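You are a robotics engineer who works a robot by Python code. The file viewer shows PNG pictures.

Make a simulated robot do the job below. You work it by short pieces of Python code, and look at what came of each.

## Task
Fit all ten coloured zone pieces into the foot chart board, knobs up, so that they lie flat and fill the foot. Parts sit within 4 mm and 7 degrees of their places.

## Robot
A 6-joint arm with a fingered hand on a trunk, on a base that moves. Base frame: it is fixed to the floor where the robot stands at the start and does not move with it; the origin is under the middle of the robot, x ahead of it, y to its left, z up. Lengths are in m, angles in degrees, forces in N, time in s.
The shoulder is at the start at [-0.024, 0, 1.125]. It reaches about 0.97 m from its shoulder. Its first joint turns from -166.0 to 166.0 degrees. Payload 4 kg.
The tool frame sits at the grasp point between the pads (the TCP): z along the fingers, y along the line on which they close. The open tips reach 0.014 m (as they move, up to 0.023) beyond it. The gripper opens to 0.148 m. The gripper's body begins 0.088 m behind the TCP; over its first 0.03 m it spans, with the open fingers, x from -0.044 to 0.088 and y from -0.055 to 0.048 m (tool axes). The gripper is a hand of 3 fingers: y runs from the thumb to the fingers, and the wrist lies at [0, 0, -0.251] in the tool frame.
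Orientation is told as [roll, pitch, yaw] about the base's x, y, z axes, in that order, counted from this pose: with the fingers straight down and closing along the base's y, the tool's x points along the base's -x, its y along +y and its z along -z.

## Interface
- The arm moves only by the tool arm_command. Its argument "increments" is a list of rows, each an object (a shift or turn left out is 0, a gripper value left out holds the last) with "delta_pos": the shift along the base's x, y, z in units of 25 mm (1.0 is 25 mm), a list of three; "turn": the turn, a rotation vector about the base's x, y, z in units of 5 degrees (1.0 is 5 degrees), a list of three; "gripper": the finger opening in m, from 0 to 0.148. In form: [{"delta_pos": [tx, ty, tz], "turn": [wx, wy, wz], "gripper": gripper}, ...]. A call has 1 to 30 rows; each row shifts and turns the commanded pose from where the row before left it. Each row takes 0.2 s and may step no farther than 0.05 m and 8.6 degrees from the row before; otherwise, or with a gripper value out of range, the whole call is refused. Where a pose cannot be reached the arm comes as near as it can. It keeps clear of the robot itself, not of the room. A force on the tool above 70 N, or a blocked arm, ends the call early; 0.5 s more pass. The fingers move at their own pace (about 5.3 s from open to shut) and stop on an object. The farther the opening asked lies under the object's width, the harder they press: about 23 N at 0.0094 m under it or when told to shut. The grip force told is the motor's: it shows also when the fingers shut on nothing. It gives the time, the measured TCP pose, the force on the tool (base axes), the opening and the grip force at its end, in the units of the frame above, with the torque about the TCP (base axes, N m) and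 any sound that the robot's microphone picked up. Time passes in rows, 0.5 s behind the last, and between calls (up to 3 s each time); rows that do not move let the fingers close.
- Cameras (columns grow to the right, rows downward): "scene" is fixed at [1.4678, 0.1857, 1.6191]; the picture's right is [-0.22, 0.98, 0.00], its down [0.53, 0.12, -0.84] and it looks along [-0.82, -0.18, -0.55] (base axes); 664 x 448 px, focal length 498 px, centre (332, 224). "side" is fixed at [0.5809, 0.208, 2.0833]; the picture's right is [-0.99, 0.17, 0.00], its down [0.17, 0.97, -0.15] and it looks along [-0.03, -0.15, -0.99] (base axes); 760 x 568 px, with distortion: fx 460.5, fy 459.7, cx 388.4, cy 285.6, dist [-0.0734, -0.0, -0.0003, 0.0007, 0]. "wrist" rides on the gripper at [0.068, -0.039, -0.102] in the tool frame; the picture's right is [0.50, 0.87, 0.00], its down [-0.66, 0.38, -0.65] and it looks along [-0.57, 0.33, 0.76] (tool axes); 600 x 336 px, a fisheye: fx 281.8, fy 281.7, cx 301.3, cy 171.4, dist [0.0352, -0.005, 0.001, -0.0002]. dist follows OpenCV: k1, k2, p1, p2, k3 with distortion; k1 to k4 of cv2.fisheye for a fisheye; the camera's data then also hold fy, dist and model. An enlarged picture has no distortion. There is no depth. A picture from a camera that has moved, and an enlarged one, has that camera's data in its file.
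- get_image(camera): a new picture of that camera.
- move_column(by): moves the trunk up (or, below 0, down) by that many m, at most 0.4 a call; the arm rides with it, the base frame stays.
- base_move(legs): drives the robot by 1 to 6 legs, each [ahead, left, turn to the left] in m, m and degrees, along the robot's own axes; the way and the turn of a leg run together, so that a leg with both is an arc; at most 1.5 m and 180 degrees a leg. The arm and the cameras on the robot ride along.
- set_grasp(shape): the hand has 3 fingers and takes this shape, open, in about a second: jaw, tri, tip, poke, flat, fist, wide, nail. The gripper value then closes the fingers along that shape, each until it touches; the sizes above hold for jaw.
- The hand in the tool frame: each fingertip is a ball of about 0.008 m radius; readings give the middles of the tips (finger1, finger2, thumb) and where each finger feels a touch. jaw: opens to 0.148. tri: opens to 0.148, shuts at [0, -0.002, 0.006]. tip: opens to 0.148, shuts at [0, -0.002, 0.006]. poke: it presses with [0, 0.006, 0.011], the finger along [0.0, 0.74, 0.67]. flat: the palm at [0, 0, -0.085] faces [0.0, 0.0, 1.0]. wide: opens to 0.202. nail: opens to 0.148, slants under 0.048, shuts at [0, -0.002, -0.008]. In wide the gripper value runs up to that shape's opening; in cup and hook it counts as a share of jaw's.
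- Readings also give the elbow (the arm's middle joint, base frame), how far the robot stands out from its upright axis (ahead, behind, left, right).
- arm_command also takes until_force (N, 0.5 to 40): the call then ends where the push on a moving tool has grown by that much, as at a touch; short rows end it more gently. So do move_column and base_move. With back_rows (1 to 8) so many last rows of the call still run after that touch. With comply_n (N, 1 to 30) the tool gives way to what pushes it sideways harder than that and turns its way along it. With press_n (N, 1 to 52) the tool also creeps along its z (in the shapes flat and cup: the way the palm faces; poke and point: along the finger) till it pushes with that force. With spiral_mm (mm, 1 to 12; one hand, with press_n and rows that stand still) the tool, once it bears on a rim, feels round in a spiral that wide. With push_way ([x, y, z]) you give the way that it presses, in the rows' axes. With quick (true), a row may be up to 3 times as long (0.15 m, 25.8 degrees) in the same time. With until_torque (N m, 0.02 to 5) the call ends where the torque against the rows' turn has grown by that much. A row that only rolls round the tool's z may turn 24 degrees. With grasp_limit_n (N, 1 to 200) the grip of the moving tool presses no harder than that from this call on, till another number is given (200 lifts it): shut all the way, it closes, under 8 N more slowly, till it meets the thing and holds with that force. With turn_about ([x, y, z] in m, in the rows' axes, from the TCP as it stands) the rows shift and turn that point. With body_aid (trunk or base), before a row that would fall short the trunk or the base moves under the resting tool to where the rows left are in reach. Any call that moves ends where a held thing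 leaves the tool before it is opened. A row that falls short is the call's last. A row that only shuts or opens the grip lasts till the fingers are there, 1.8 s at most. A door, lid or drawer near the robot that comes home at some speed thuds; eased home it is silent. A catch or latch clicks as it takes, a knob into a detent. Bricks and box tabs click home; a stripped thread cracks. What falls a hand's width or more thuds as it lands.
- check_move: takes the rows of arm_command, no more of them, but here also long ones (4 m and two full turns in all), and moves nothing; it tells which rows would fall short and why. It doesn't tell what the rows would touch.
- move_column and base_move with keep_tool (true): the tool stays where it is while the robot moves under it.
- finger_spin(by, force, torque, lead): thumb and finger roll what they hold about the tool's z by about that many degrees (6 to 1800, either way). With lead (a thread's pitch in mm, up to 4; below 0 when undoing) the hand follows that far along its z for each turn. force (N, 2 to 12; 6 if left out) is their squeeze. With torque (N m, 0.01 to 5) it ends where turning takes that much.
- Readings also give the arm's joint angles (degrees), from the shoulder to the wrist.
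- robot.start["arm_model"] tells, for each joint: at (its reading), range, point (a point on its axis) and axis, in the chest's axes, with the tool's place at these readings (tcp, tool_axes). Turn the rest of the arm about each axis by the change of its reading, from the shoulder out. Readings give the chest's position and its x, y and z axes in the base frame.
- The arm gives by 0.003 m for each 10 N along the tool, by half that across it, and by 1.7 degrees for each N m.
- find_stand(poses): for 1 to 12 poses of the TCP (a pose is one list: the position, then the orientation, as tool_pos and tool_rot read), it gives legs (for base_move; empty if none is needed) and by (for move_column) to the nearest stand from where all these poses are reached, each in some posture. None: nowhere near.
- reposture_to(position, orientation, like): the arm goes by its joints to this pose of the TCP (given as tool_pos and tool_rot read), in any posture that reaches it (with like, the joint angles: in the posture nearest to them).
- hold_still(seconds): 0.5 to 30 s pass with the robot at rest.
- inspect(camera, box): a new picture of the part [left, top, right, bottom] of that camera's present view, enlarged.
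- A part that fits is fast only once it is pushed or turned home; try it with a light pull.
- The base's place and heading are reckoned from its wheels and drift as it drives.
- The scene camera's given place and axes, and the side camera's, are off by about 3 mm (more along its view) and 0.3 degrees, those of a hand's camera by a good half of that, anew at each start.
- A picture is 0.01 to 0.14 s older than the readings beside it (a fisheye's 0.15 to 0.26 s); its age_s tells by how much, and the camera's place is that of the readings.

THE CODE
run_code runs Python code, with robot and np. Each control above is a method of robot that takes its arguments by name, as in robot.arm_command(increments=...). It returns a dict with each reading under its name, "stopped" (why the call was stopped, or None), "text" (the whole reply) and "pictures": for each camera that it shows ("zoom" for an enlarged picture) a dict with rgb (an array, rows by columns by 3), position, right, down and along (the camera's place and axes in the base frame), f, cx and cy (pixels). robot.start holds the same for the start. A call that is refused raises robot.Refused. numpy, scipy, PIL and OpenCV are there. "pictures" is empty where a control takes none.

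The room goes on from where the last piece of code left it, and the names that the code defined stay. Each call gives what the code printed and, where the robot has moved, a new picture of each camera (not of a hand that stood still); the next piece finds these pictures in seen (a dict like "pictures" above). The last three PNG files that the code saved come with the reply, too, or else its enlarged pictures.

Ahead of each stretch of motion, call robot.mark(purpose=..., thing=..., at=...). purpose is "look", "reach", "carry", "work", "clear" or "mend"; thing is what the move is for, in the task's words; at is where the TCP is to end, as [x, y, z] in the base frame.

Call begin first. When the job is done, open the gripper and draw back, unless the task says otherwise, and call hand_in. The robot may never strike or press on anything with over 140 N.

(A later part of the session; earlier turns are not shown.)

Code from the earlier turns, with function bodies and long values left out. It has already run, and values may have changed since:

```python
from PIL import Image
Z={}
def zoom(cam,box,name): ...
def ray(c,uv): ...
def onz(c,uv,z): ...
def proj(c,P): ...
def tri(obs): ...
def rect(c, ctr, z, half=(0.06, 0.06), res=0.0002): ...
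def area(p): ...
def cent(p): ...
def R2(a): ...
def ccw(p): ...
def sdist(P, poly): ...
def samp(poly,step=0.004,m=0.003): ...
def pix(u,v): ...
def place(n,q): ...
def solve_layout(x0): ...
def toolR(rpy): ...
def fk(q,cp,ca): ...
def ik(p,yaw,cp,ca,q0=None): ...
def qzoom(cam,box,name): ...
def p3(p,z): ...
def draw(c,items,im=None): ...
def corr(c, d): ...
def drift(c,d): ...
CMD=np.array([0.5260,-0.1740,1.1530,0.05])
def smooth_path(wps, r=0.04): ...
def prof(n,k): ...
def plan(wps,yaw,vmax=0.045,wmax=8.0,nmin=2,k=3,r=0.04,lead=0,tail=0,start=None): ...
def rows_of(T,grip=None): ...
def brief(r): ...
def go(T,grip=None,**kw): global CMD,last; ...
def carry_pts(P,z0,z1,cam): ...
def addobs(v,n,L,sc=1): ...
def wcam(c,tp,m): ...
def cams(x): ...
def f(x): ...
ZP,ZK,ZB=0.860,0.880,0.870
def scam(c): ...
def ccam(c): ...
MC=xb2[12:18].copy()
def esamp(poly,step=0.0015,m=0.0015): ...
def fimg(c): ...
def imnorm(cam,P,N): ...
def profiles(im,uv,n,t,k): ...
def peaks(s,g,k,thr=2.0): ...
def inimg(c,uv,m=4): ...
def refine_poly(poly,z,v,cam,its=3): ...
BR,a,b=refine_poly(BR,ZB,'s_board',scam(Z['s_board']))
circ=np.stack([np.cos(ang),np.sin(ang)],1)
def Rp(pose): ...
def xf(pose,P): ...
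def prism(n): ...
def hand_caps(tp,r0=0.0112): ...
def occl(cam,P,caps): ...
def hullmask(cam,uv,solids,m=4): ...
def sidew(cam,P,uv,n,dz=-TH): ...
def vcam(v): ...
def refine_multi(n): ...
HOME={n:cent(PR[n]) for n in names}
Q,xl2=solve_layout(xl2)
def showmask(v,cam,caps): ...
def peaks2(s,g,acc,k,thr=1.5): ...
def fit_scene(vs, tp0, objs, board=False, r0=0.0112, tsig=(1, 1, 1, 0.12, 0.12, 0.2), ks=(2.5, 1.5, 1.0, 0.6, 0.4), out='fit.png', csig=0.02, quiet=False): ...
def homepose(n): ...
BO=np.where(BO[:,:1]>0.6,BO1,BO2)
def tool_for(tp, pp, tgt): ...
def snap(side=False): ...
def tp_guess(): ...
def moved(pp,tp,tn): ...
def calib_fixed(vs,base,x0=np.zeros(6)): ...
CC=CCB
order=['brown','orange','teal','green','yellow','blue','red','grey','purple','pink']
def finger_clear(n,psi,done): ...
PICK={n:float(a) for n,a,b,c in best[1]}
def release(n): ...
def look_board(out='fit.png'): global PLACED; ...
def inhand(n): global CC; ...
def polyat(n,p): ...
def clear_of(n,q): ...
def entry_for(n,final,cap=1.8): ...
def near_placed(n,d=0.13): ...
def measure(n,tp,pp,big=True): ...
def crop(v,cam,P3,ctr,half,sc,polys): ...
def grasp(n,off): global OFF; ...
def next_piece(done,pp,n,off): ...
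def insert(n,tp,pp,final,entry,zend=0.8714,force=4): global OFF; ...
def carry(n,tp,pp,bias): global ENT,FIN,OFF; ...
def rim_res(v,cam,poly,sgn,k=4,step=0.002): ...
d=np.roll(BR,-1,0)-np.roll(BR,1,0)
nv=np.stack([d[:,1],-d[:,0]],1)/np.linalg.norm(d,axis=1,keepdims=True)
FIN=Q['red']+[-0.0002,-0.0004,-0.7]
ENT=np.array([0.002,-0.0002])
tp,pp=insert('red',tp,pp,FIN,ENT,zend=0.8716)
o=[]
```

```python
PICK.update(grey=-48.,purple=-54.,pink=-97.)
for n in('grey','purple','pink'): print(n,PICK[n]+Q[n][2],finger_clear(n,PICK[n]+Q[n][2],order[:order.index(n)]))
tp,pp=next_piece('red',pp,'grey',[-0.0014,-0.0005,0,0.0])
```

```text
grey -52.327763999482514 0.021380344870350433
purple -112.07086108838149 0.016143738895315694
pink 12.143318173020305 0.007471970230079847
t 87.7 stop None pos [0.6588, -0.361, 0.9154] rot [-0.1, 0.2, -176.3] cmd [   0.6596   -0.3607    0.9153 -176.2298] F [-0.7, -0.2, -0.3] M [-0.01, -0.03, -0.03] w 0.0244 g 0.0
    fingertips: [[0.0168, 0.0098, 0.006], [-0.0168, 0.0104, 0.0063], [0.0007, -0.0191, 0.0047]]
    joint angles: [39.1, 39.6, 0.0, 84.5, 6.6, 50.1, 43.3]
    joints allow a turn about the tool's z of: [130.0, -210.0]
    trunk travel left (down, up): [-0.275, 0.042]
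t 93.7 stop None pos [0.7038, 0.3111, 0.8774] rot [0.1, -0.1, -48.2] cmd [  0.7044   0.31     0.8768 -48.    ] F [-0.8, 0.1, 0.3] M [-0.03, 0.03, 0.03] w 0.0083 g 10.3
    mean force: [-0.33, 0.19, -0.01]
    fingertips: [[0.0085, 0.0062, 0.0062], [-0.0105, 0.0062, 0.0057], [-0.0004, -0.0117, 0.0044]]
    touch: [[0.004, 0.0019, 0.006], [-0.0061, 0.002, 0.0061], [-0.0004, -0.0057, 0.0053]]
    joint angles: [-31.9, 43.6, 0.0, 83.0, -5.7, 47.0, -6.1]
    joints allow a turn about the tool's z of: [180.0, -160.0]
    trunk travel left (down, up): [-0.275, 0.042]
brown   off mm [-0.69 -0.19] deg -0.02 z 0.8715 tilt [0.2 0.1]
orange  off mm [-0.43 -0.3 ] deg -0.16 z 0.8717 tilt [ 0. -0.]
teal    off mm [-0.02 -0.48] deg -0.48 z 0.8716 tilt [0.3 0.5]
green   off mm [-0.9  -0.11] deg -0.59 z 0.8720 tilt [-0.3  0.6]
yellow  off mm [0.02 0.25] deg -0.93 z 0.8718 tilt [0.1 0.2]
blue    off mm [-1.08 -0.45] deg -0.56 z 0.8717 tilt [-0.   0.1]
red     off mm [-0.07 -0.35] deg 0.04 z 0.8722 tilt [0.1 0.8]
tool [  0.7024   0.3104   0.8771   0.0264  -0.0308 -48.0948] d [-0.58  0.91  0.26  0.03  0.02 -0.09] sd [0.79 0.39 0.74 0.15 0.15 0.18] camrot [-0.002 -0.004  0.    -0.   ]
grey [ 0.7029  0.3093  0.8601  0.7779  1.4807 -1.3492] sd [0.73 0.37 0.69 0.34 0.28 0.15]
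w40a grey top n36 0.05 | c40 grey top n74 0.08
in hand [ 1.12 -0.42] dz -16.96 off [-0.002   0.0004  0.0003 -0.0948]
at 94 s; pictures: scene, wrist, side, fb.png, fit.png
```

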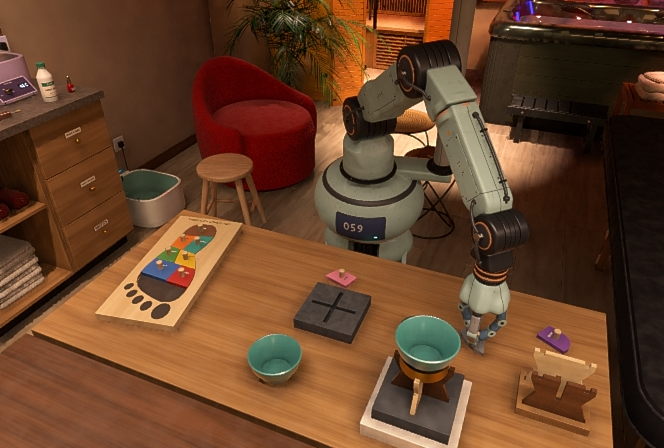

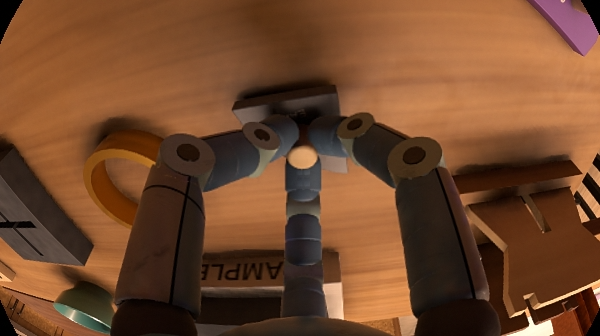

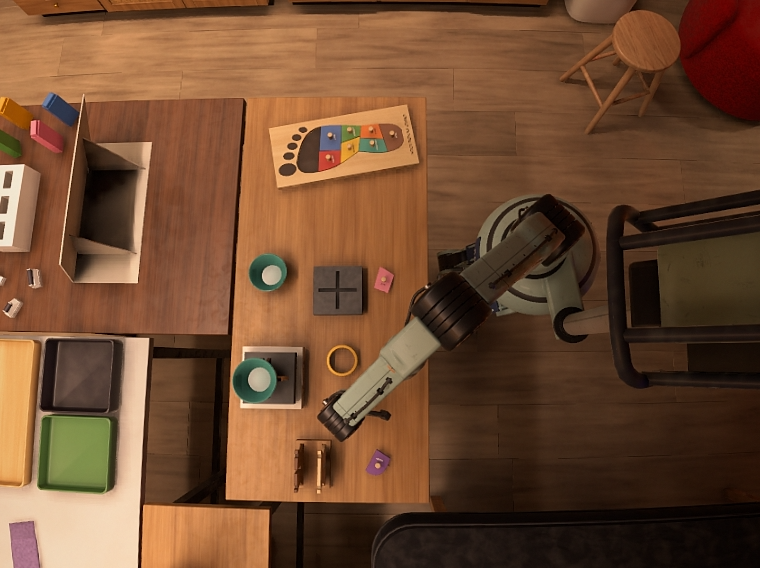

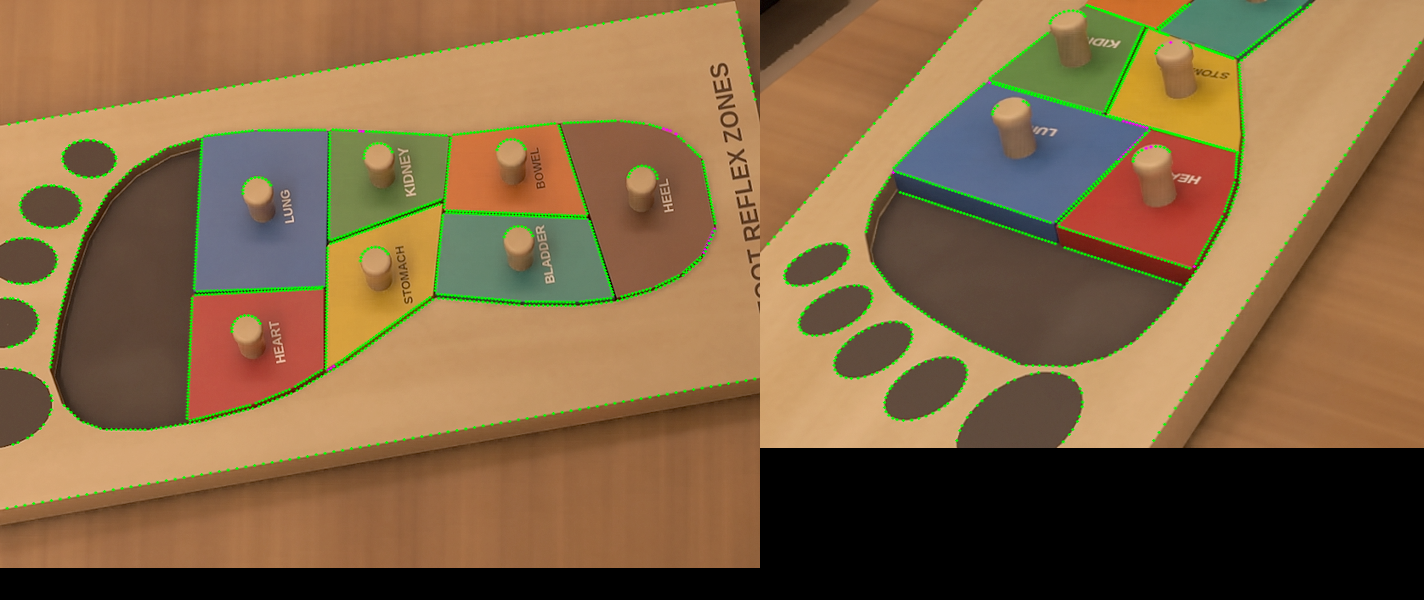

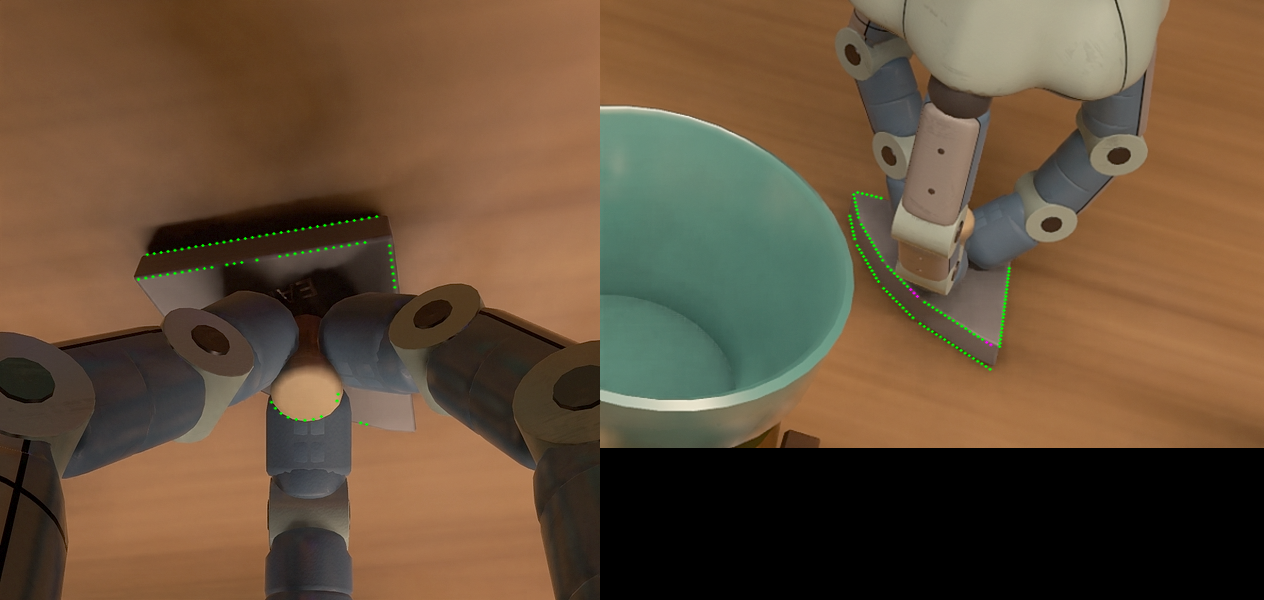

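```python
OFFB=np.array([0.0022,0.0007,0.0012,-0.1])
tp,pp=carry('grey',tp,pp,[-0.6,-0.5,0])
```

```text
final {'wall': -0.18, 'blue': 1.59} entry [-0.25  2.  ] {'wall': 0.92, 'blue': 0.96}
t 98.8 stop None pos [0.6906, -0.4343, 0.9024] rot [-0.1, 0.0, -50.9] cmd [  0.693   -0.4344   0.9028 -50.9734] F [0.4, 0.2, -0.3] M [-0.01, 0.01, -0.03] w 0.0082 g 10.3
    mean force: [0.06, 0.27, -0.46]
    fingertips: [[0.0085, 0.0062, 0.0062], [-0.0105, 0.0062, 0.0057], [0.0004, -0.0116, 0.0065]]
    touch: [[0.0046, 0.0032, 0.0057], [-0.0061, 0.0016, 0.0058], [-0.0009, -0.0055, 0.0066]]
    joint angles: [42.1, 52.1, 0.0, 62.1, 5.8, 60.3, -83.7]
    joints allow a turn about the tool's z of: [250.0, -80.0]
    trunk travel left (down, up): [-0.275, 0.042]
tool [  0.6941  -0.4338   0.9024   0.0083   0.1262 -50.9171] d [ 0.21 -0.04 -0.1   0.01  0.04  0.02] sd [0.07 0.05 0.06 0.04 0.04 0.03] camrot [-0.009 -0.005 -0.004 -0.001]
grey [ 0.6942 -0.4346  0.8856  1.9522 -0.6486 -3.8962] sd [0.07 0.07 0.11 0.32 0.24 0.16]
green [ 0.5895 -0.4308  0.872  -0.4729  0.5421 85.4265] sd [0.07 0.07 0.09 0.15 0.12 0.12]
yellow [ 0.5988 -0.3816  0.8718  0.0888  0.2277 -9.7703] sd [0.07 0.08 0.08 0.13 0.12 0.09]
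blue [ 0.646  -0.4236  0.8719 -0.1719  0.2283 30.7956] sd [0.06 0.05 0.07 0.08 0.11 0.06]
red [   0.6604   -0.3591    0.872     0.1027    0.7048 -135.1475] sd [0.05 0.04 0.06 0.09 0.1  0.07]
w41a grey top n45 0.07 | w41a blue top n99 0.09 | w41a red top n34 0.09 | c41 grey top n56 0.24 | c41 green top n71 0.06 | c41 yellow top n95 0.05 | c41 blue top n82 0.16 | c41 red top n142 0.10 | c41 board rim n120 0.11 | w41b blue top n62 0.15 | w41c blue top n43 0.06 | w41c red top n105 0.11 | w41c board rim n30 0.14 | s41 grey top n48 0.10 | s41 green top n106 0.06 | s41 yellow top n114 0.06 | s41 blue top n88 0.06 | s41 red top n118 0.06 | s41 board rim n152 0.05
>> grey off nominal mm [-2.02  1.63] deg 0.43 z 0.8856 tilt [ 2.  -0.6] in hand [ 0.68 -0.46] -16.77 OFF [ 0.0011  0.0006 -0.0004  0.0563] {'wall': 2.25, 'blue': -0.36}
at 99 s; pictures: scene, wrist, side, fit.png
```

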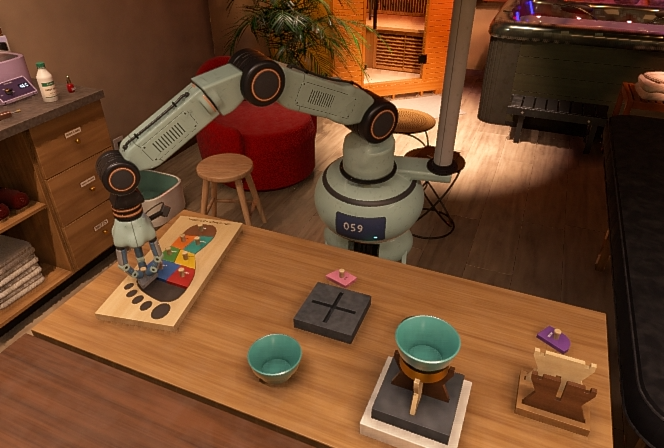

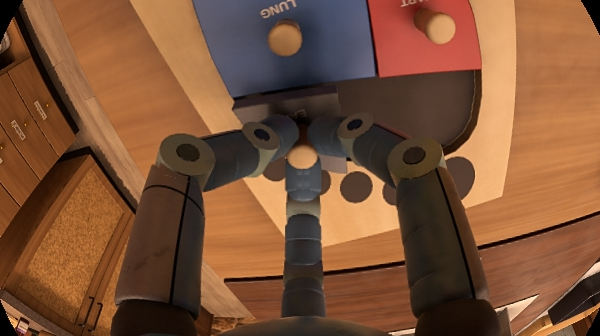

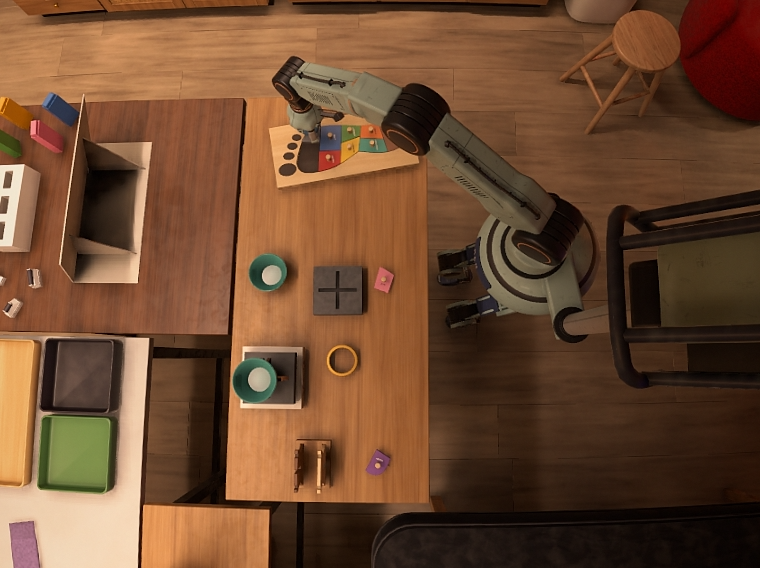

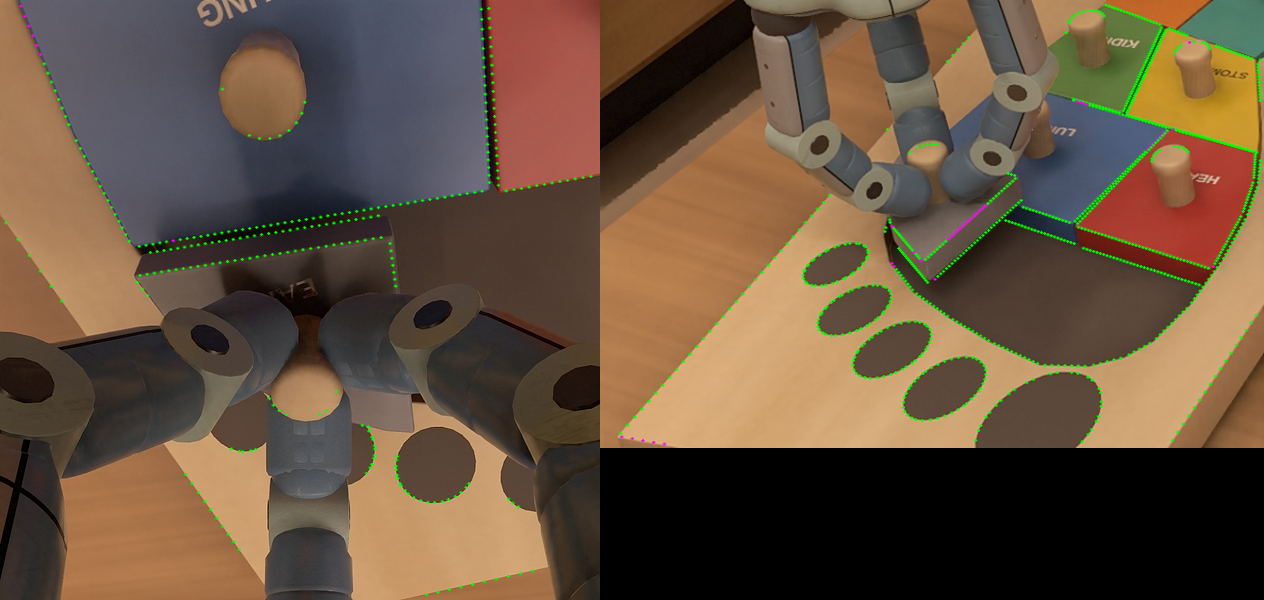

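```python
FIN=Q['grey']+[-0.0009,-0.0005,-0.3]
for e in[(0,2),(0.5,3),(0.7,4),(0.9,4.5),(1.0,5)]: print(e,clear_of('grey',FIN+[e[0]/1000,e[1]/1000,0]))
print(clear_of('grey',FIN),(-sdist(polyat('grey',FIN),BR)*1000).round(2))
ENT=np.array([0.0010,0.0045])
tp,pp=insert('grey',tp,pp,FIN,ENT,zend=0.8716)
```

```text
(0, 2) {'wall': 0.81, 'blue': 1.01}
(0.5, 3) {'wall': 0.8, 'blue': 1.31}
(0.7, 4) {'wall': 1.06, 'blue': 1.31}
(0.9, 4.5) {'wall': 1.1, 'blue': 1.41}
(1.0, 5) {'wall': 1.22, 'blue': 1.41}
{'wall': -0.06, 'blue': 1.4} [ 0.48  0.27  0.6   0.86 -0.06 46.59]
shift mm/deg [ 2.03  2.1  -1.8  -0.73] [  1.03  -2.4  -14.    -0.73]
t 100.5 stop None pos [0.6924, -0.4363, 0.8899] rot [-0.1, 0.0, -51.3] cmd [  0.694   -0.4368   0.8888 -51.705 ] F [0.4, -0.4, -0.1] M [-0.01, 0.03, 0.0] w 0.0082 g 10.0
    fingertips: [[0.0085, 0.0062, 0.0062], [-0.0105, 0.0062, 0.0057], [0.0004, -0.0116, 0.0065]]
    touch: [[0.0045, 0.0024, 0.0064], [-0.0065, 0.0018, 0.0056], [-0.0001, -0.0063, 0.0052]]
    joint angles: [42.1, 53.6, 0.0, 61.4, 5.9, 59.5, -83.3]
    joints allow a turn about the tool's z of: [250.0, -90.0]
    trunk travel left (down, up): [-0.275, 0.042]
tool [  0.6954  -0.4359   0.8885  -0.0002   0.1005 -51.4326] d [ 0.16 -0.04 -0.11  0.03  0.04  0.02] sd [0.06 0.04 0.05 0.03 0.04 0.03] camrot [-0.008 -0.005 -0.005 -0.001]
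grey [ 0.6955 -0.4365  0.8717  0.3236 -0.857  -5.2674] sd [0.08 0.08 0.13 0.35 0.3  0.19]
green [ 0.5895 -0.4307  0.872  -0.4113  0.5497 85.4278] sd [0.07 0.07 0.09 0.14 0.12 0.12]
yellow [ 0.5988 -0.3816  0.8718  0.1115  0.2197 -9.7733] sd [0.07 0.08 0.08 0.13 0.12 0.09]
blue [ 0.6461 -0.4236  0.8718 -0.0497  0.2806 30.9859] sd [0.05 0.05 0.06 0.08 0.1  0.06]
red [   0.6604   -0.359     0.8721    0.1504    0.7541 -135.1998] sd [0.05 0.04 0.05 0.08 0.09 0.07]
w42a grey top n44 0.05 | w42a blue top n97 0.10 | w42a red top n30 0.08 | c42 grey top n56 0.07 | c42 green top n72 0.07 | c42 yellow top n94 0.06 | c42 blue top n96 0.12 | c42 red top n133 0.10 | c42 board rim n94 0.12 | w42b blue top n63 0.15 | w42c blue top n43 0.06 | w42c red top n101 0.06 | w42c board rim n25 0.12 | s42 grey top n49 0.13 | s42 green top n106 0.06 | s42 yellow top n114 0.06 | s42 blue top n116 0.06 | s42 red top n118 0.05 | s42 board rim n148 0.05
>> grey off nominal mm [-0.69 -0.28] deg -0.94 z 0.8717 tilt [ 0.3 -0.9] in hand [ 0.53 -0.26] -16.79 OFF [ 0.0014  0.0009 -0.0003  0.2724] {'wall': -0.47, 'blue': 1.38}
at 100 s; pictures: scene, wrist, side, fit.png
```

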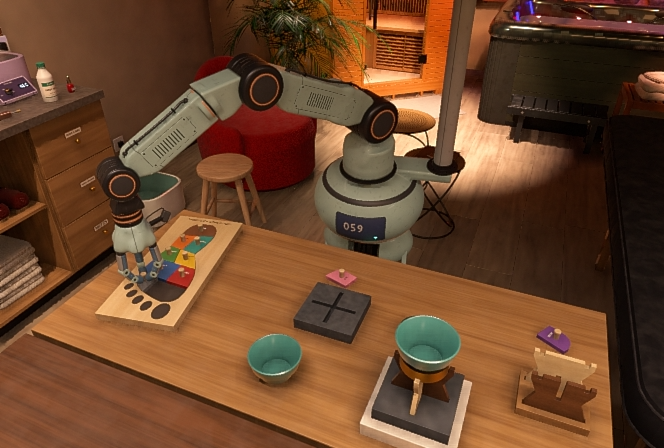

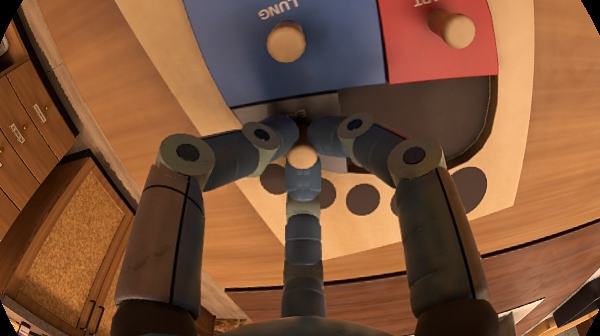

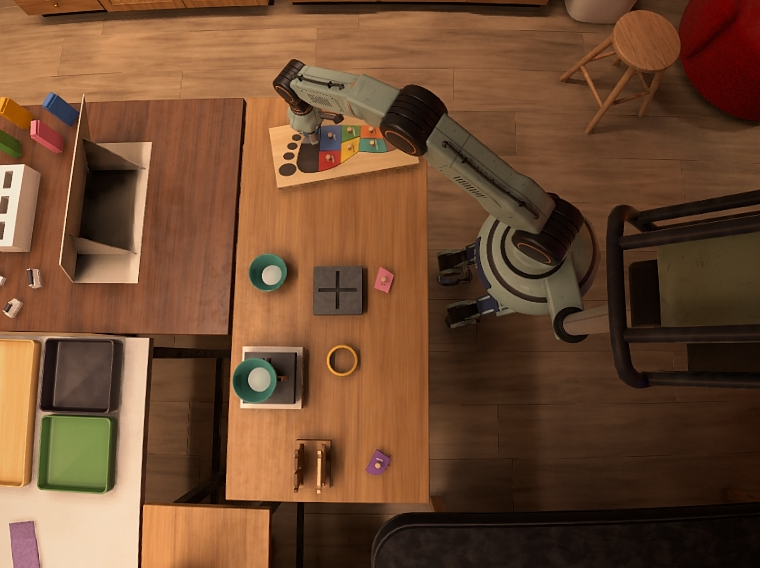

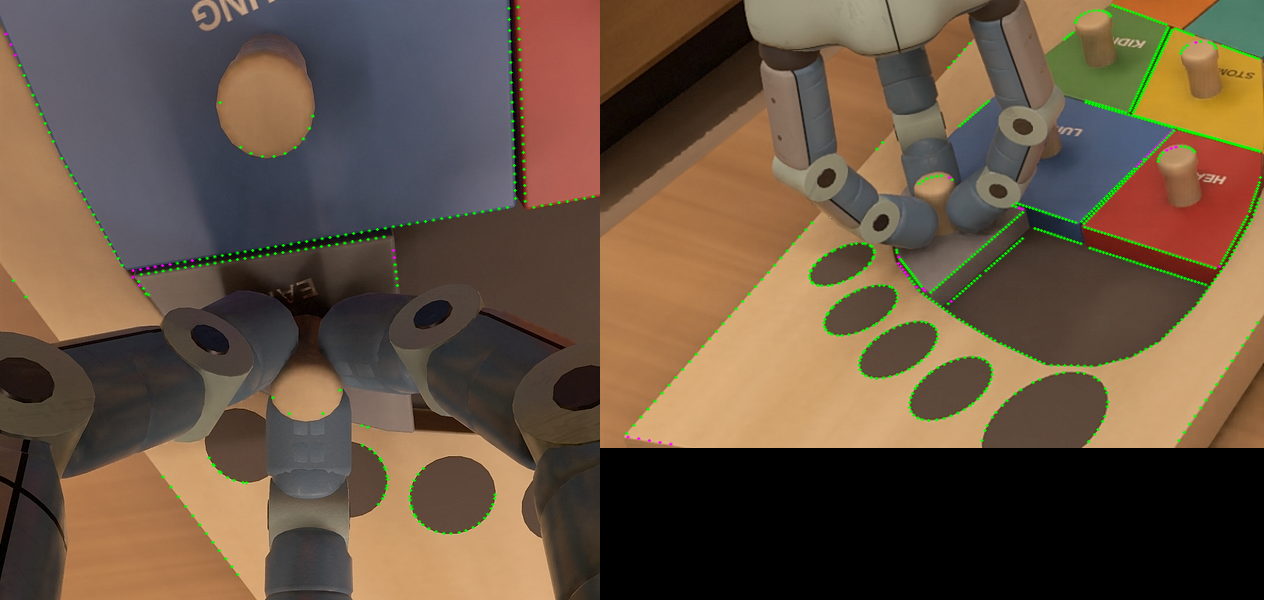

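```python
st=CMD+[0,0,0.028,0];print(len(plan([[*st[:2],0.94],[*HOME['purple'],0.94],[*HOME['purple'],0.8768]],PICK['purple'],k=4,r=0.03,tail=3,start=st))+1)
tp,pp=next_piece('grey',pp,'purple',[-0.002,-0.0004,0.0002,0.0])
```

```text
28
t 102.2 stop None pos [0.6942, -0.4373, 0.9172] rot [-0.1, 0.0, -51.3] cmd [  0.694   -0.4368   0.9168 -51.705 ] F [0.1, -0.5, 0.5] M [0.01, 0.0, -0.04] w 0.0234 g 0.0
    fingertips: [[0.0169, 0.0094, 0.006], [-0.0172, 0.0104, 0.0052], [-0.0001, -0.0195, 0.0057]]
    joint angles: [42.3, 51.3, 0.0, 61.0, 5.7, 62.1, -83.2]
    joints allow a turn about the tool's z of: [250.0, -90.0]
    trunk travel left (down, up): [-0.275, 0.042]
t 109.1 stop None pos [0.6598, 0.4712, 0.8779] rot [-0.2, 0.1, -54.1] cmd [  0.6626   0.4718   0.8766 -54.    ] F [-0.7, -0.3, 0.5] M [0.01, -0.02, 0.02] w 0.0087 g 9.5
    mean force: [0.03, 0.09, -0.24]
    fingertips: [[0.0097, 0.006, 0.0047], [-0.0094, 0.0064, 0.0056], [0.0003, -0.011, 0.0054]]
    touch: [[0.0064, 0.0031, 0.0055], [-0.0051, 0.0017, 0.0063], [0.0008, -0.0054, 0.0054]]
    joint angles: [-45.9, 55.3, 0.0, 61.0, -6.2, 58.8, 13.0]
    joints allow a turn about the tool's z of: [160.0, -180.0]
    trunk travel left (down, up): [-0.275, 0.042]
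brown   off mm [-0.71 -0.23] deg 0.05 z 0.8714 tilt [0.2 0.1]
orange  off mm [-0.43 -0.31] deg -0.16 z 0.8717 tilt [ 0. -0.]
teal    off mm [-0.03 -0.5 ] deg -0.49 z 0.8716 tilt [0.3 0.5]
green   off mm [-0.9  -0.11] deg -0.59 z 0.8720 tilt [-0.3  0.6]
yellow  off mm [0.01 0.24] deg -0.93 z 0.8718 tilt [0.1 0.2]
blue    off mm [-1.07 -0.43] deg -0.51 z 0.8717 tilt [-0.1 -0. ]
red     off mm [-0.07 -0.35] deg 0.04 z 0.8722 tilt [0.1 0.8]
grey    off mm [-1.1  -0.24] deg 0.46 z 0.8717 tilt [-0.2  0.1]
tool [  0.6599   0.471    0.8768  -0.0082  -0.0297 -54.0556] d [-0.78 -0.44  0.01 -0.01  0.02 -0.06] sd [0.75 0.46 0.69 0.15 0.15 0.18] camrot [-0.004  0.    -0.    -0.   ]
purple [ 0.6599  0.4719  0.8602 -0.8782  0.8726 -1.6965] sd [0.74 0.44 0.65 0.23 0.28 0.22]
w44a purple top n42 0.05 | c44 purple top n72 0.14
in hand [-0.7   0.57] dz -16.58 off [-0.0028 -0.0008  0.0002 -0.0556]
at 109 s; pictures: scene, wrist, side, fb.png, fit.png
```

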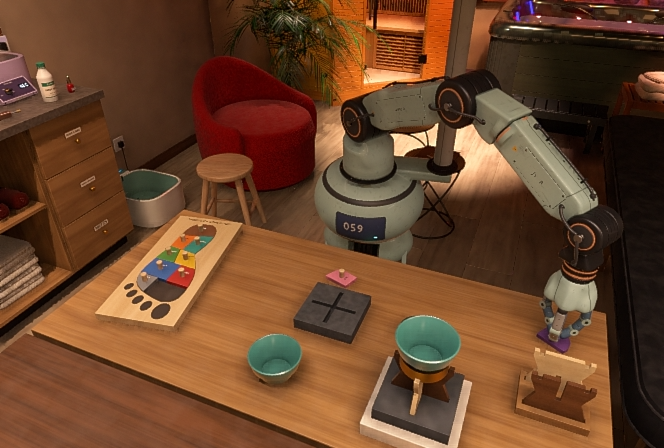

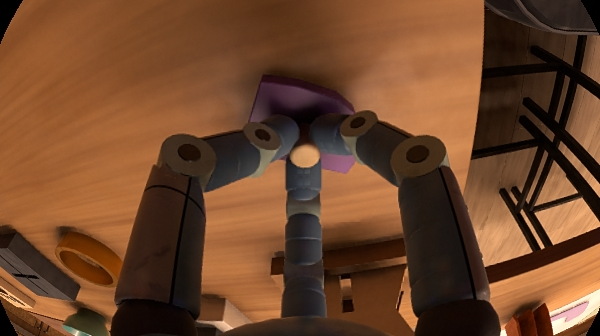

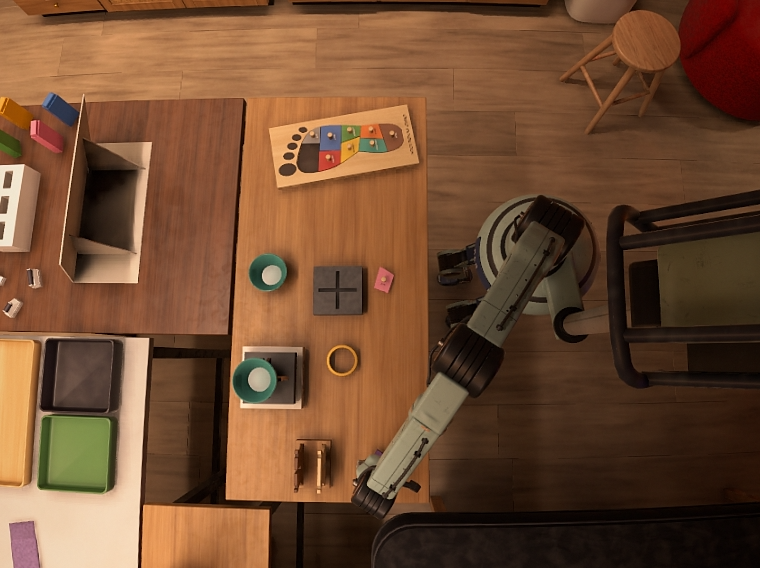

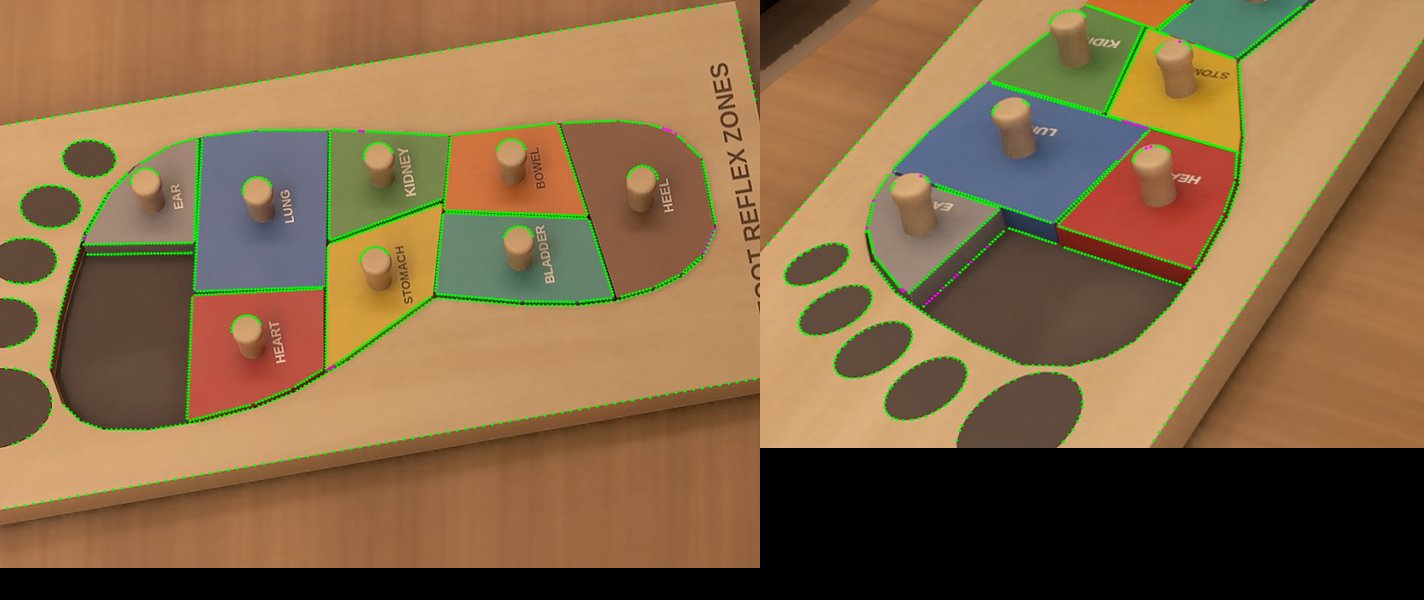

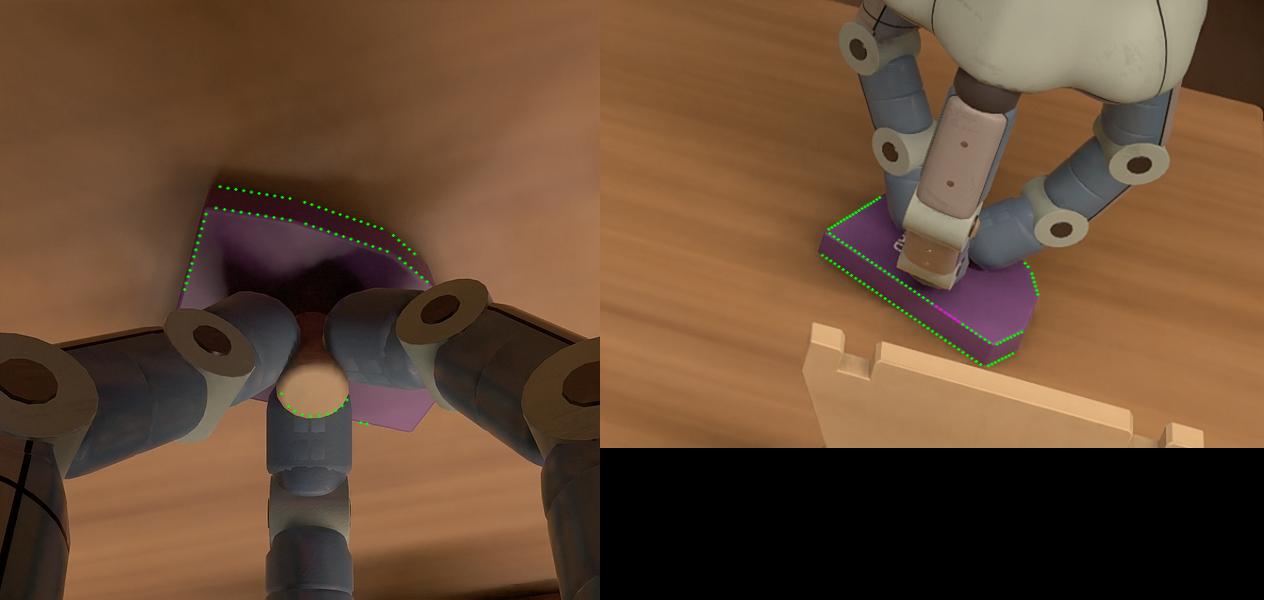

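```python
OFFB=np.array([0.0010,0.0007,-0.0002,0.05])
tp,pp=carry('purple',tp,pp,[-0.1,0.4,0])
```

```text
final {'wall': 0.02, 'red': 1.09} entry [-0.25 -1.  ] {'wall': 1.02, 'red': 1.03}
t 114.6 stop None pos [0.7176, -0.3549, 0.9042] rot [0.0, -0.2, -110.4] cmd [   0.7181   -0.3556    0.9038 -110.48  ] F [0.0, -0.2, -0.2] M [0.0, 0.01, -0.02] w 0.0086 g 9.8
    mean force: [0.2, 0.24, 0.0]
    fingertips: [[0.0113, 0.0062, 0.0056], [-0.0091, 0.005, 0.0051], [0.0003, -0.011, 0.0054]]
    touch: [[0.0054, 0.0031, 0.0062], [-0.0043, 0.0029, 0.0045], [0.0011, -0.0069, 0.0056]]
    joint angles: [35.0, 46.6, 0.0, 72.0, 5.1, 55.2, -17.2]
    joints allow a turn about the tool's z of: [190.0, -150.0]
    trunk travel left (down, up): [-0.275, 0.042]
tool [   0.7197   -0.3545    0.9038   -0.0717   -0.204  -110.3946] d [ 0.11 -0.02 -0.06 -0.02 -0.03 -0.01] sd [0.05 0.02 0.06 0.03 0.03 0.02] camrot [-0.003 -0.005  0.    -0.001]
purple [  0.7202  -0.3542   0.8877   1.5453   0.5623 -56.9788] sd [0.08 0.07 0.11 0.2  0.25 0.23]
yellow [ 0.5989 -0.3815  0.8719  0.1166  0.2087 -9.7208] sd [0.07 0.07 0.09 0.12 0.12 0.08]
blue [ 0.6461 -0.4238  0.8717 -0.0542 -0.0162 30.9928] sd [0.09 0.12 0.19 0.16 0.19 0.22]
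red [   0.6601   -0.359     0.8721    0.2179    0.8584 -135.3018] sd [0.07 0.06 0.11 0.15 0.14 0.11]
grey [ 0.695  -0.4366  0.8717 -0.1345  0.0531 -3.9671] sd [0.07 0.11 0.11 0.14 0.15 0.15]
w45a purple top n40 0.06 | w45a blue top n18 0.04 | w45a red top n27 0.04 | w45a grey top n54 0.03 | w45a board rim n48 0.04 | c45 purple top n77 0.16 | c45 yellow top n18 0.03 | c45 red top n59 0.07 | c45 grey top n70 0.06 | c45 board rim n131 0.08 | w45b yellow top n125 0.06 | w45b blue top n18 0.06 | w45b red top n61 0.11 | w45b grey top n30 0.01 | w45b board rim n121 0.07 | s45 purple top n36 0.16 | s45 yellow top n108 0.06 | s45 blue top n61 0.05 | s45 red top n88 0.08 | s45 grey top n10 0.50 | s45 board rim n116 0.06
>> purple off nominal mm [ 0.07 -0.39] deg 1.09 z 0.8877 tilt [1.5 0.6] in hand [-0.45  0.29] -16.08 OFF [ 0.0016  0.0011 -0.      0.0854] {'wall': 0.48, 'red': 1.02}
at 115 s; pictures: scene, wrist, side, fit.png
```

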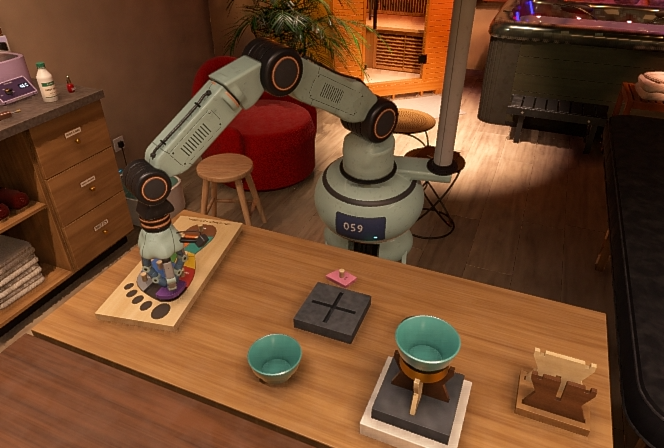

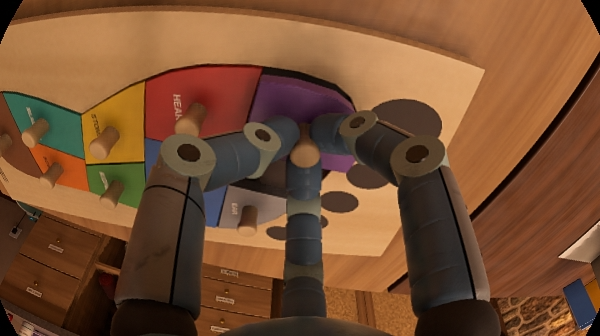

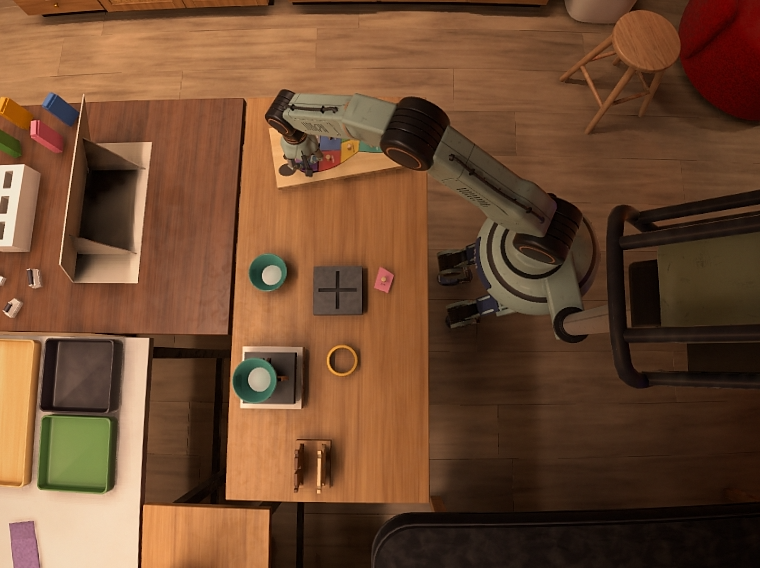

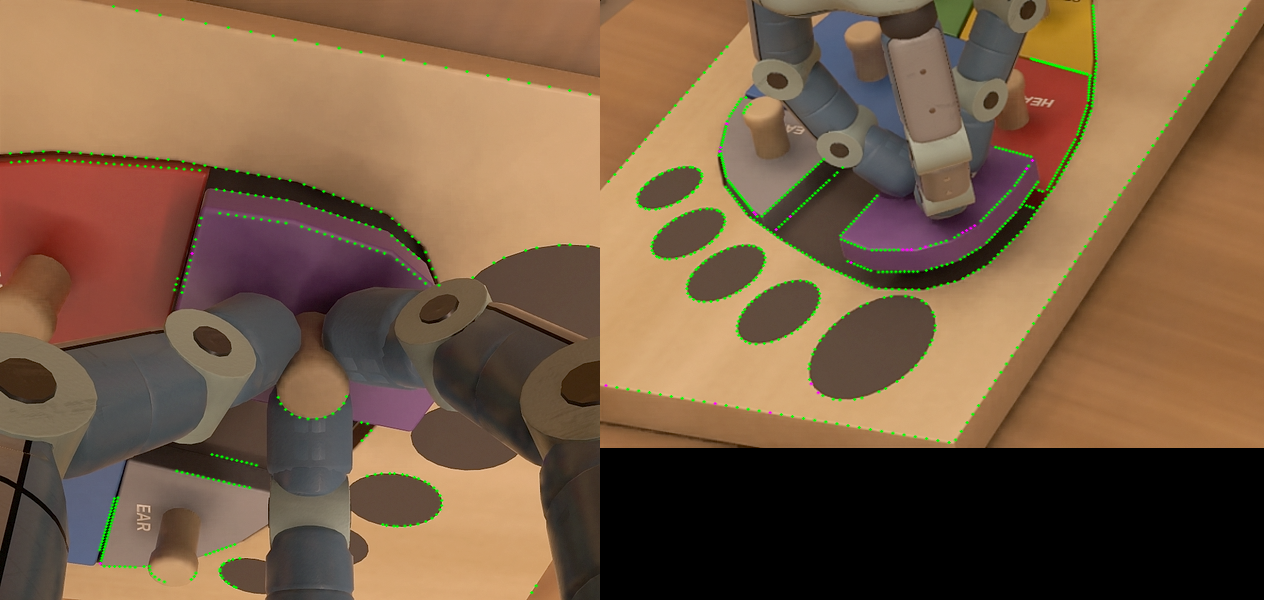

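```python
FIN=Q['purple']+[-0.0001,0.0004,0.2];ENT=np.array([-0.0004,-0.0018]);print(clear_of('purple',FIN),clear_of('purple',FIN+[*ENT,0]))
tp,pp=insert('purple',tp,pp,FIN,ENT,zend=0.8717)
```

```text
{'wall': 0.04, 'red': 1.02} {'wall': 0.95, 'red': 0.96}
shift mm/deg [-0.5  -1.22 -3.9  -0.89] [ -0.1    0.58 -16.    -0.89]
t 115.8 stop None pos [0.7185, -0.3551, 0.8894] rot [0.0, -0.2, -111.5] cmd [   0.718    -0.355     0.8878 -111.372 ] F [-0.3, -1.2, -0.9] M [-0.03, 0.0, 0.05] w 0.0086 g 10.0
    fingertips: [[0.0093, 0.0061, 0.0059], [-0.0091, 0.005, 0.0051], [0.0003, -0.011, 0.0054]]
    touch: [[0.0061, 0.0024, 0.0051], [-0.0053, 0.0024, 0.0062], [0.0011, -0.0066, 0.0054]]
    joint angles: [34.9, 47.8, 0.0, 72.3, 5.2, 53.7, -16.2]
    joints allow a turn about the tool's z of: [190.0, -150.0]
    trunk travel left (down, up): [-0.275, 0.042]
tool [   0.7195   -0.3543    0.8906   -0.051    -0.2348 -111.4356] d [ 0.18 -0.03 -0.12 -0.03 -0.05 -0.03] sd [0.05 0.02 0.06 0.03 0.03 0.02] camrot [-0.003 -0.005  0.001 -0.   ]
purple [  0.7198  -0.3548   0.8727   1.3492   0.9193 -57.8226] sd [0.08 0.08 0.12 0.27 0.26 0.26]
yellow [ 0.5989 -0.3815  0.8719  0.1236  0.2617 -9.706 ] sd [0.07 0.07 0.09 0.12 0.12 0.08]
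blue [ 0.6462 -0.4238  0.8717 -0.0557  0.     30.9227] sd [0.06 0.12 0.19 0.18 0.19 0.14]
red [   0.6602   -0.359     0.8723    0.1796    0.8078 -135.3313] sd [0.09 0.07 0.12 0.14 0.12 0.1 ]
grey [ 0.695  -0.4366  0.8717 -0.1468  0.0325 -3.991 ] sd [0.06 0.1  0.1  0.13 0.15 0.13]
w46a purple top n39 0.07 | w46a blue top n33 0.05 | w46a red top n22 0.05 | w46a grey top n60 0.03 | w46a board rim n45 0.11 | c46 purple top n77 0.18 | c46 yellow top n14 0.06 | c46 red top n63 0.10 | c46 grey top n65 0.07 | c46 board rim n132 0.09 | w46b yellow top n113 0.06 | w46b blue top n35 0.06 | w46b red top n61 0.11 | w46b grey top n49 0.02 | w46b board rim n109 0.06 | s46 purple top n32 0.16 | s46 yellow top n106 0.07 | s46 blue top n55 0.06 | s46 red top n84 0.06 | s46 grey top n13 0.23 | s46 board rim n117 0.08
>> purple off nominal mm [-0.27 -1.02] deg 0.25 z 0.8727 tilt [1.3 0.9] in hand [0.33 0.52] -17.93 OFF [ 0.0014  0.0007  0.0028 -0.0636] {'wall': 0.83, 'red': 1.1}
at 116 s; pictures: scene, wrist, side, fit.png
```

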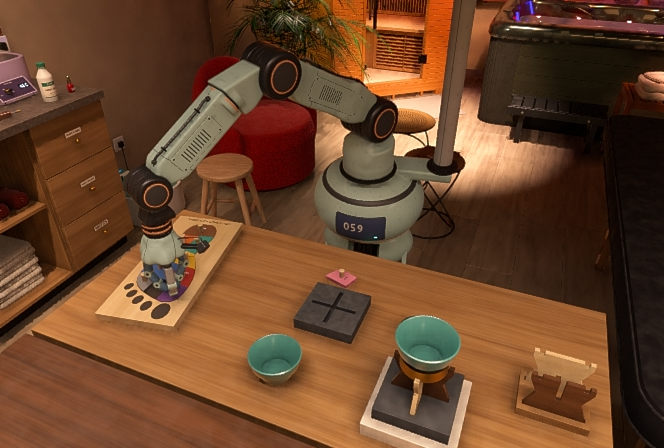

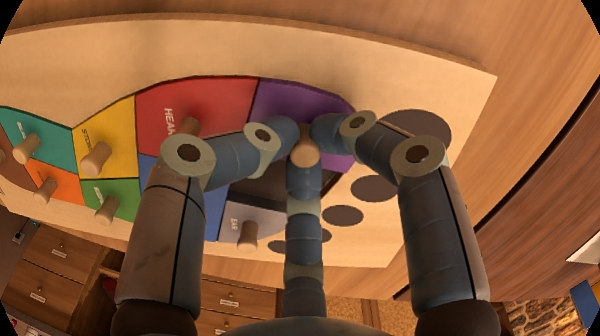

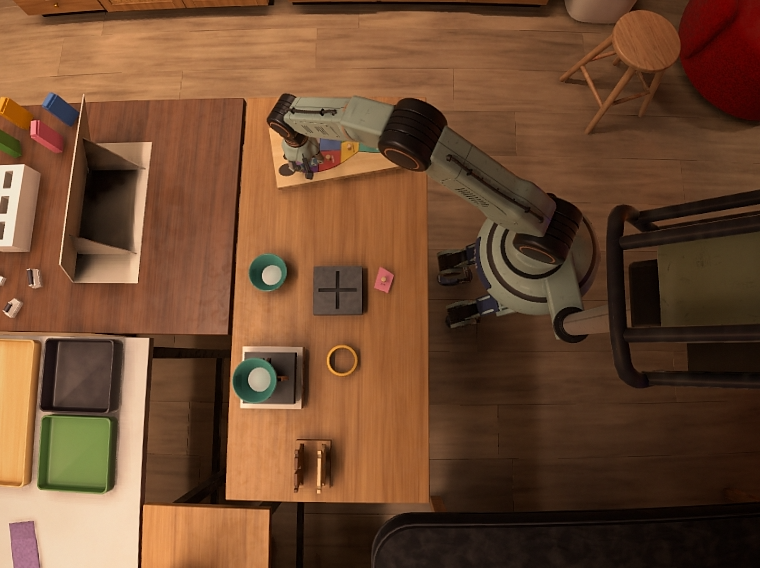

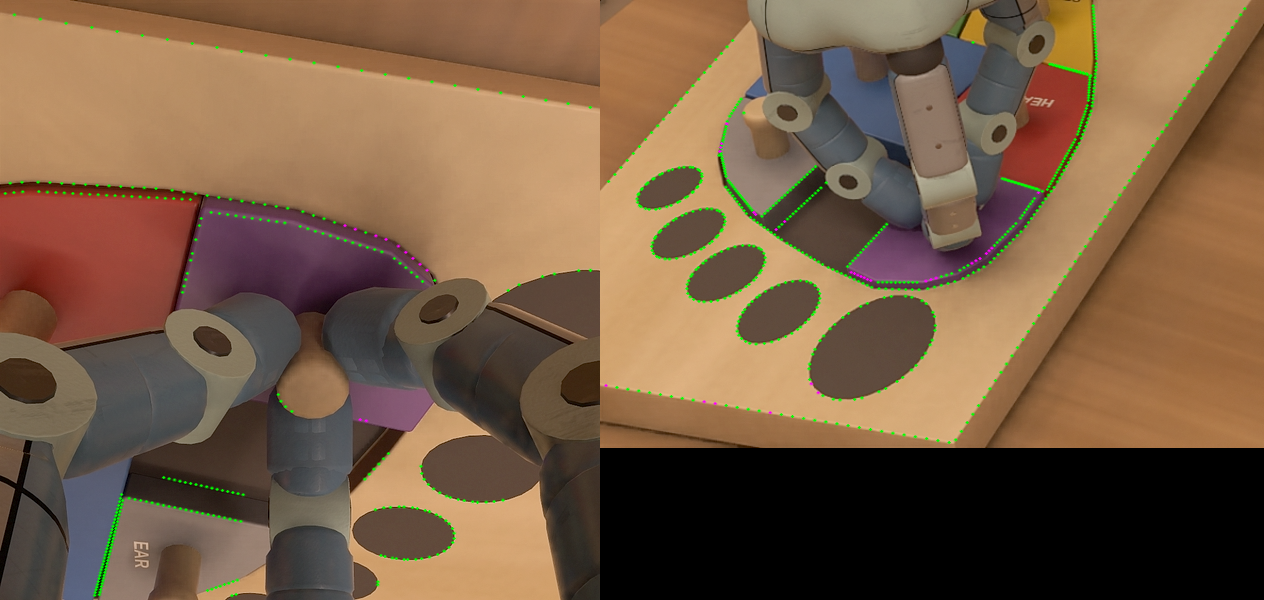

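```python
r=robot.hold_still(seconds=0.5);brief(r)
OFF=np.array([0.0015,0.001,0.0003,0]);pp2=pp.copy();pp2[2]=tp[2]-0.0162;pp2[1]=tp[1]+0.0003
tp,pp=measure('purple',tp,pp2)
```

```text
t 116.3 stop None pos [0.7185, -0.3549, 0.8895] rot [0.0, -0.2, -111.5] cmd [   0.718    -0.355     0.8878 -111.372 ] F [-0.1, -2.0, 0.4] M [-0.04, -0.02, 0.01] w 0.0086 g 9.9
    mean force: [-0.39, -1.89, 0.44]
    fingertips: [[0.0093, 0.0061, 0.0059], [-0.0091, 0.005, 0.0051], [0.0003, -0.011, 0.0054]]
    touch: [[0.0059, 0.0024, 0.0057], [-0.0052, 0.0029, 0.0069], [0.0007, -0.0062, 0.0051]]
    joint angles: [34.8, 47.8, 0.0, 72.4, 5.2, 53.6, -16.2]
    trunk travel left (down, up): [-0.275, 0.042]
tool [   0.7199   -0.3541    0.8893   -0.0454   -0.2531 -111.4269] d [ 0.16 -0.04 -0.12 -0.03 -0.05 -0.03] sd [0.05 0.02 0.06 0.03 0.03 0.02] camrot [-0.003 -0.005  0.001 -0.001]
purple [  0.7196  -0.3539   0.8728   0.4798   1.2117 -59.8493] sd [0.09 0.08 0.11 0.29 0.23 0.29]
yellow [ 0.5989 -0.3815  0.8719  0.1267  0.267  -9.7177] sd [0.07 0.07 0.09 0.12 0.12 0.08]
blue [ 0.6462 -0.4238  0.8717 -0.0656 -0.0018 30.8815] sd [0.06 0.12 0.19 0.17 0.19 0.14]
red [   0.6602   -0.359     0.8723    0.2289    0.7586 -135.2525] sd [0.09 0.07 0.12 0.14 0.12 0.1 ]
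grey [ 0.695  -0.4366  0.8716 -0.1255  0.0432 -4.0024] sd [0.06 0.1  0.1  0.13 0.15 0.13]
w47a purple top n42 0.14 | w47a blue top n33 0.04 | w47a red top n21 0.05 | w47a grey top n59 0.03 | w47a board rim n45 0.10 | c47 purple top n78 0.13 | c47 yellow top n12 0.06 | c47 red top n62 0.09 | c47 grey top n64 0.06 | c47 board rim n136 0.10 | w47b yellow top n114 0.05 | w47b blue top n36 0.06 | w47b red top n58 0.11 | w47b grey top n49 0.02 | w47b board rim n116 0.08 | s47 purple top n34 0.15 | s47 yellow top n103 0.06 | s47 blue top n56 0.07 | s47 red top n83 0.06 | s47 grey top n14 0.34 | s47 board rim n115 0.08
>> purple off nominal mm [-0.48 -0.09] deg -1.78 z 0.8728 tilt [0.5 1.2] in hand [-0.08 -0.29] -16.49 OFF [ 0.0018  0.0009  0.0015 -0.0549] {'wall': -0.23, 'red': 0.25}
at 116 s; pictures: scene, wrist, side, fit.png
```

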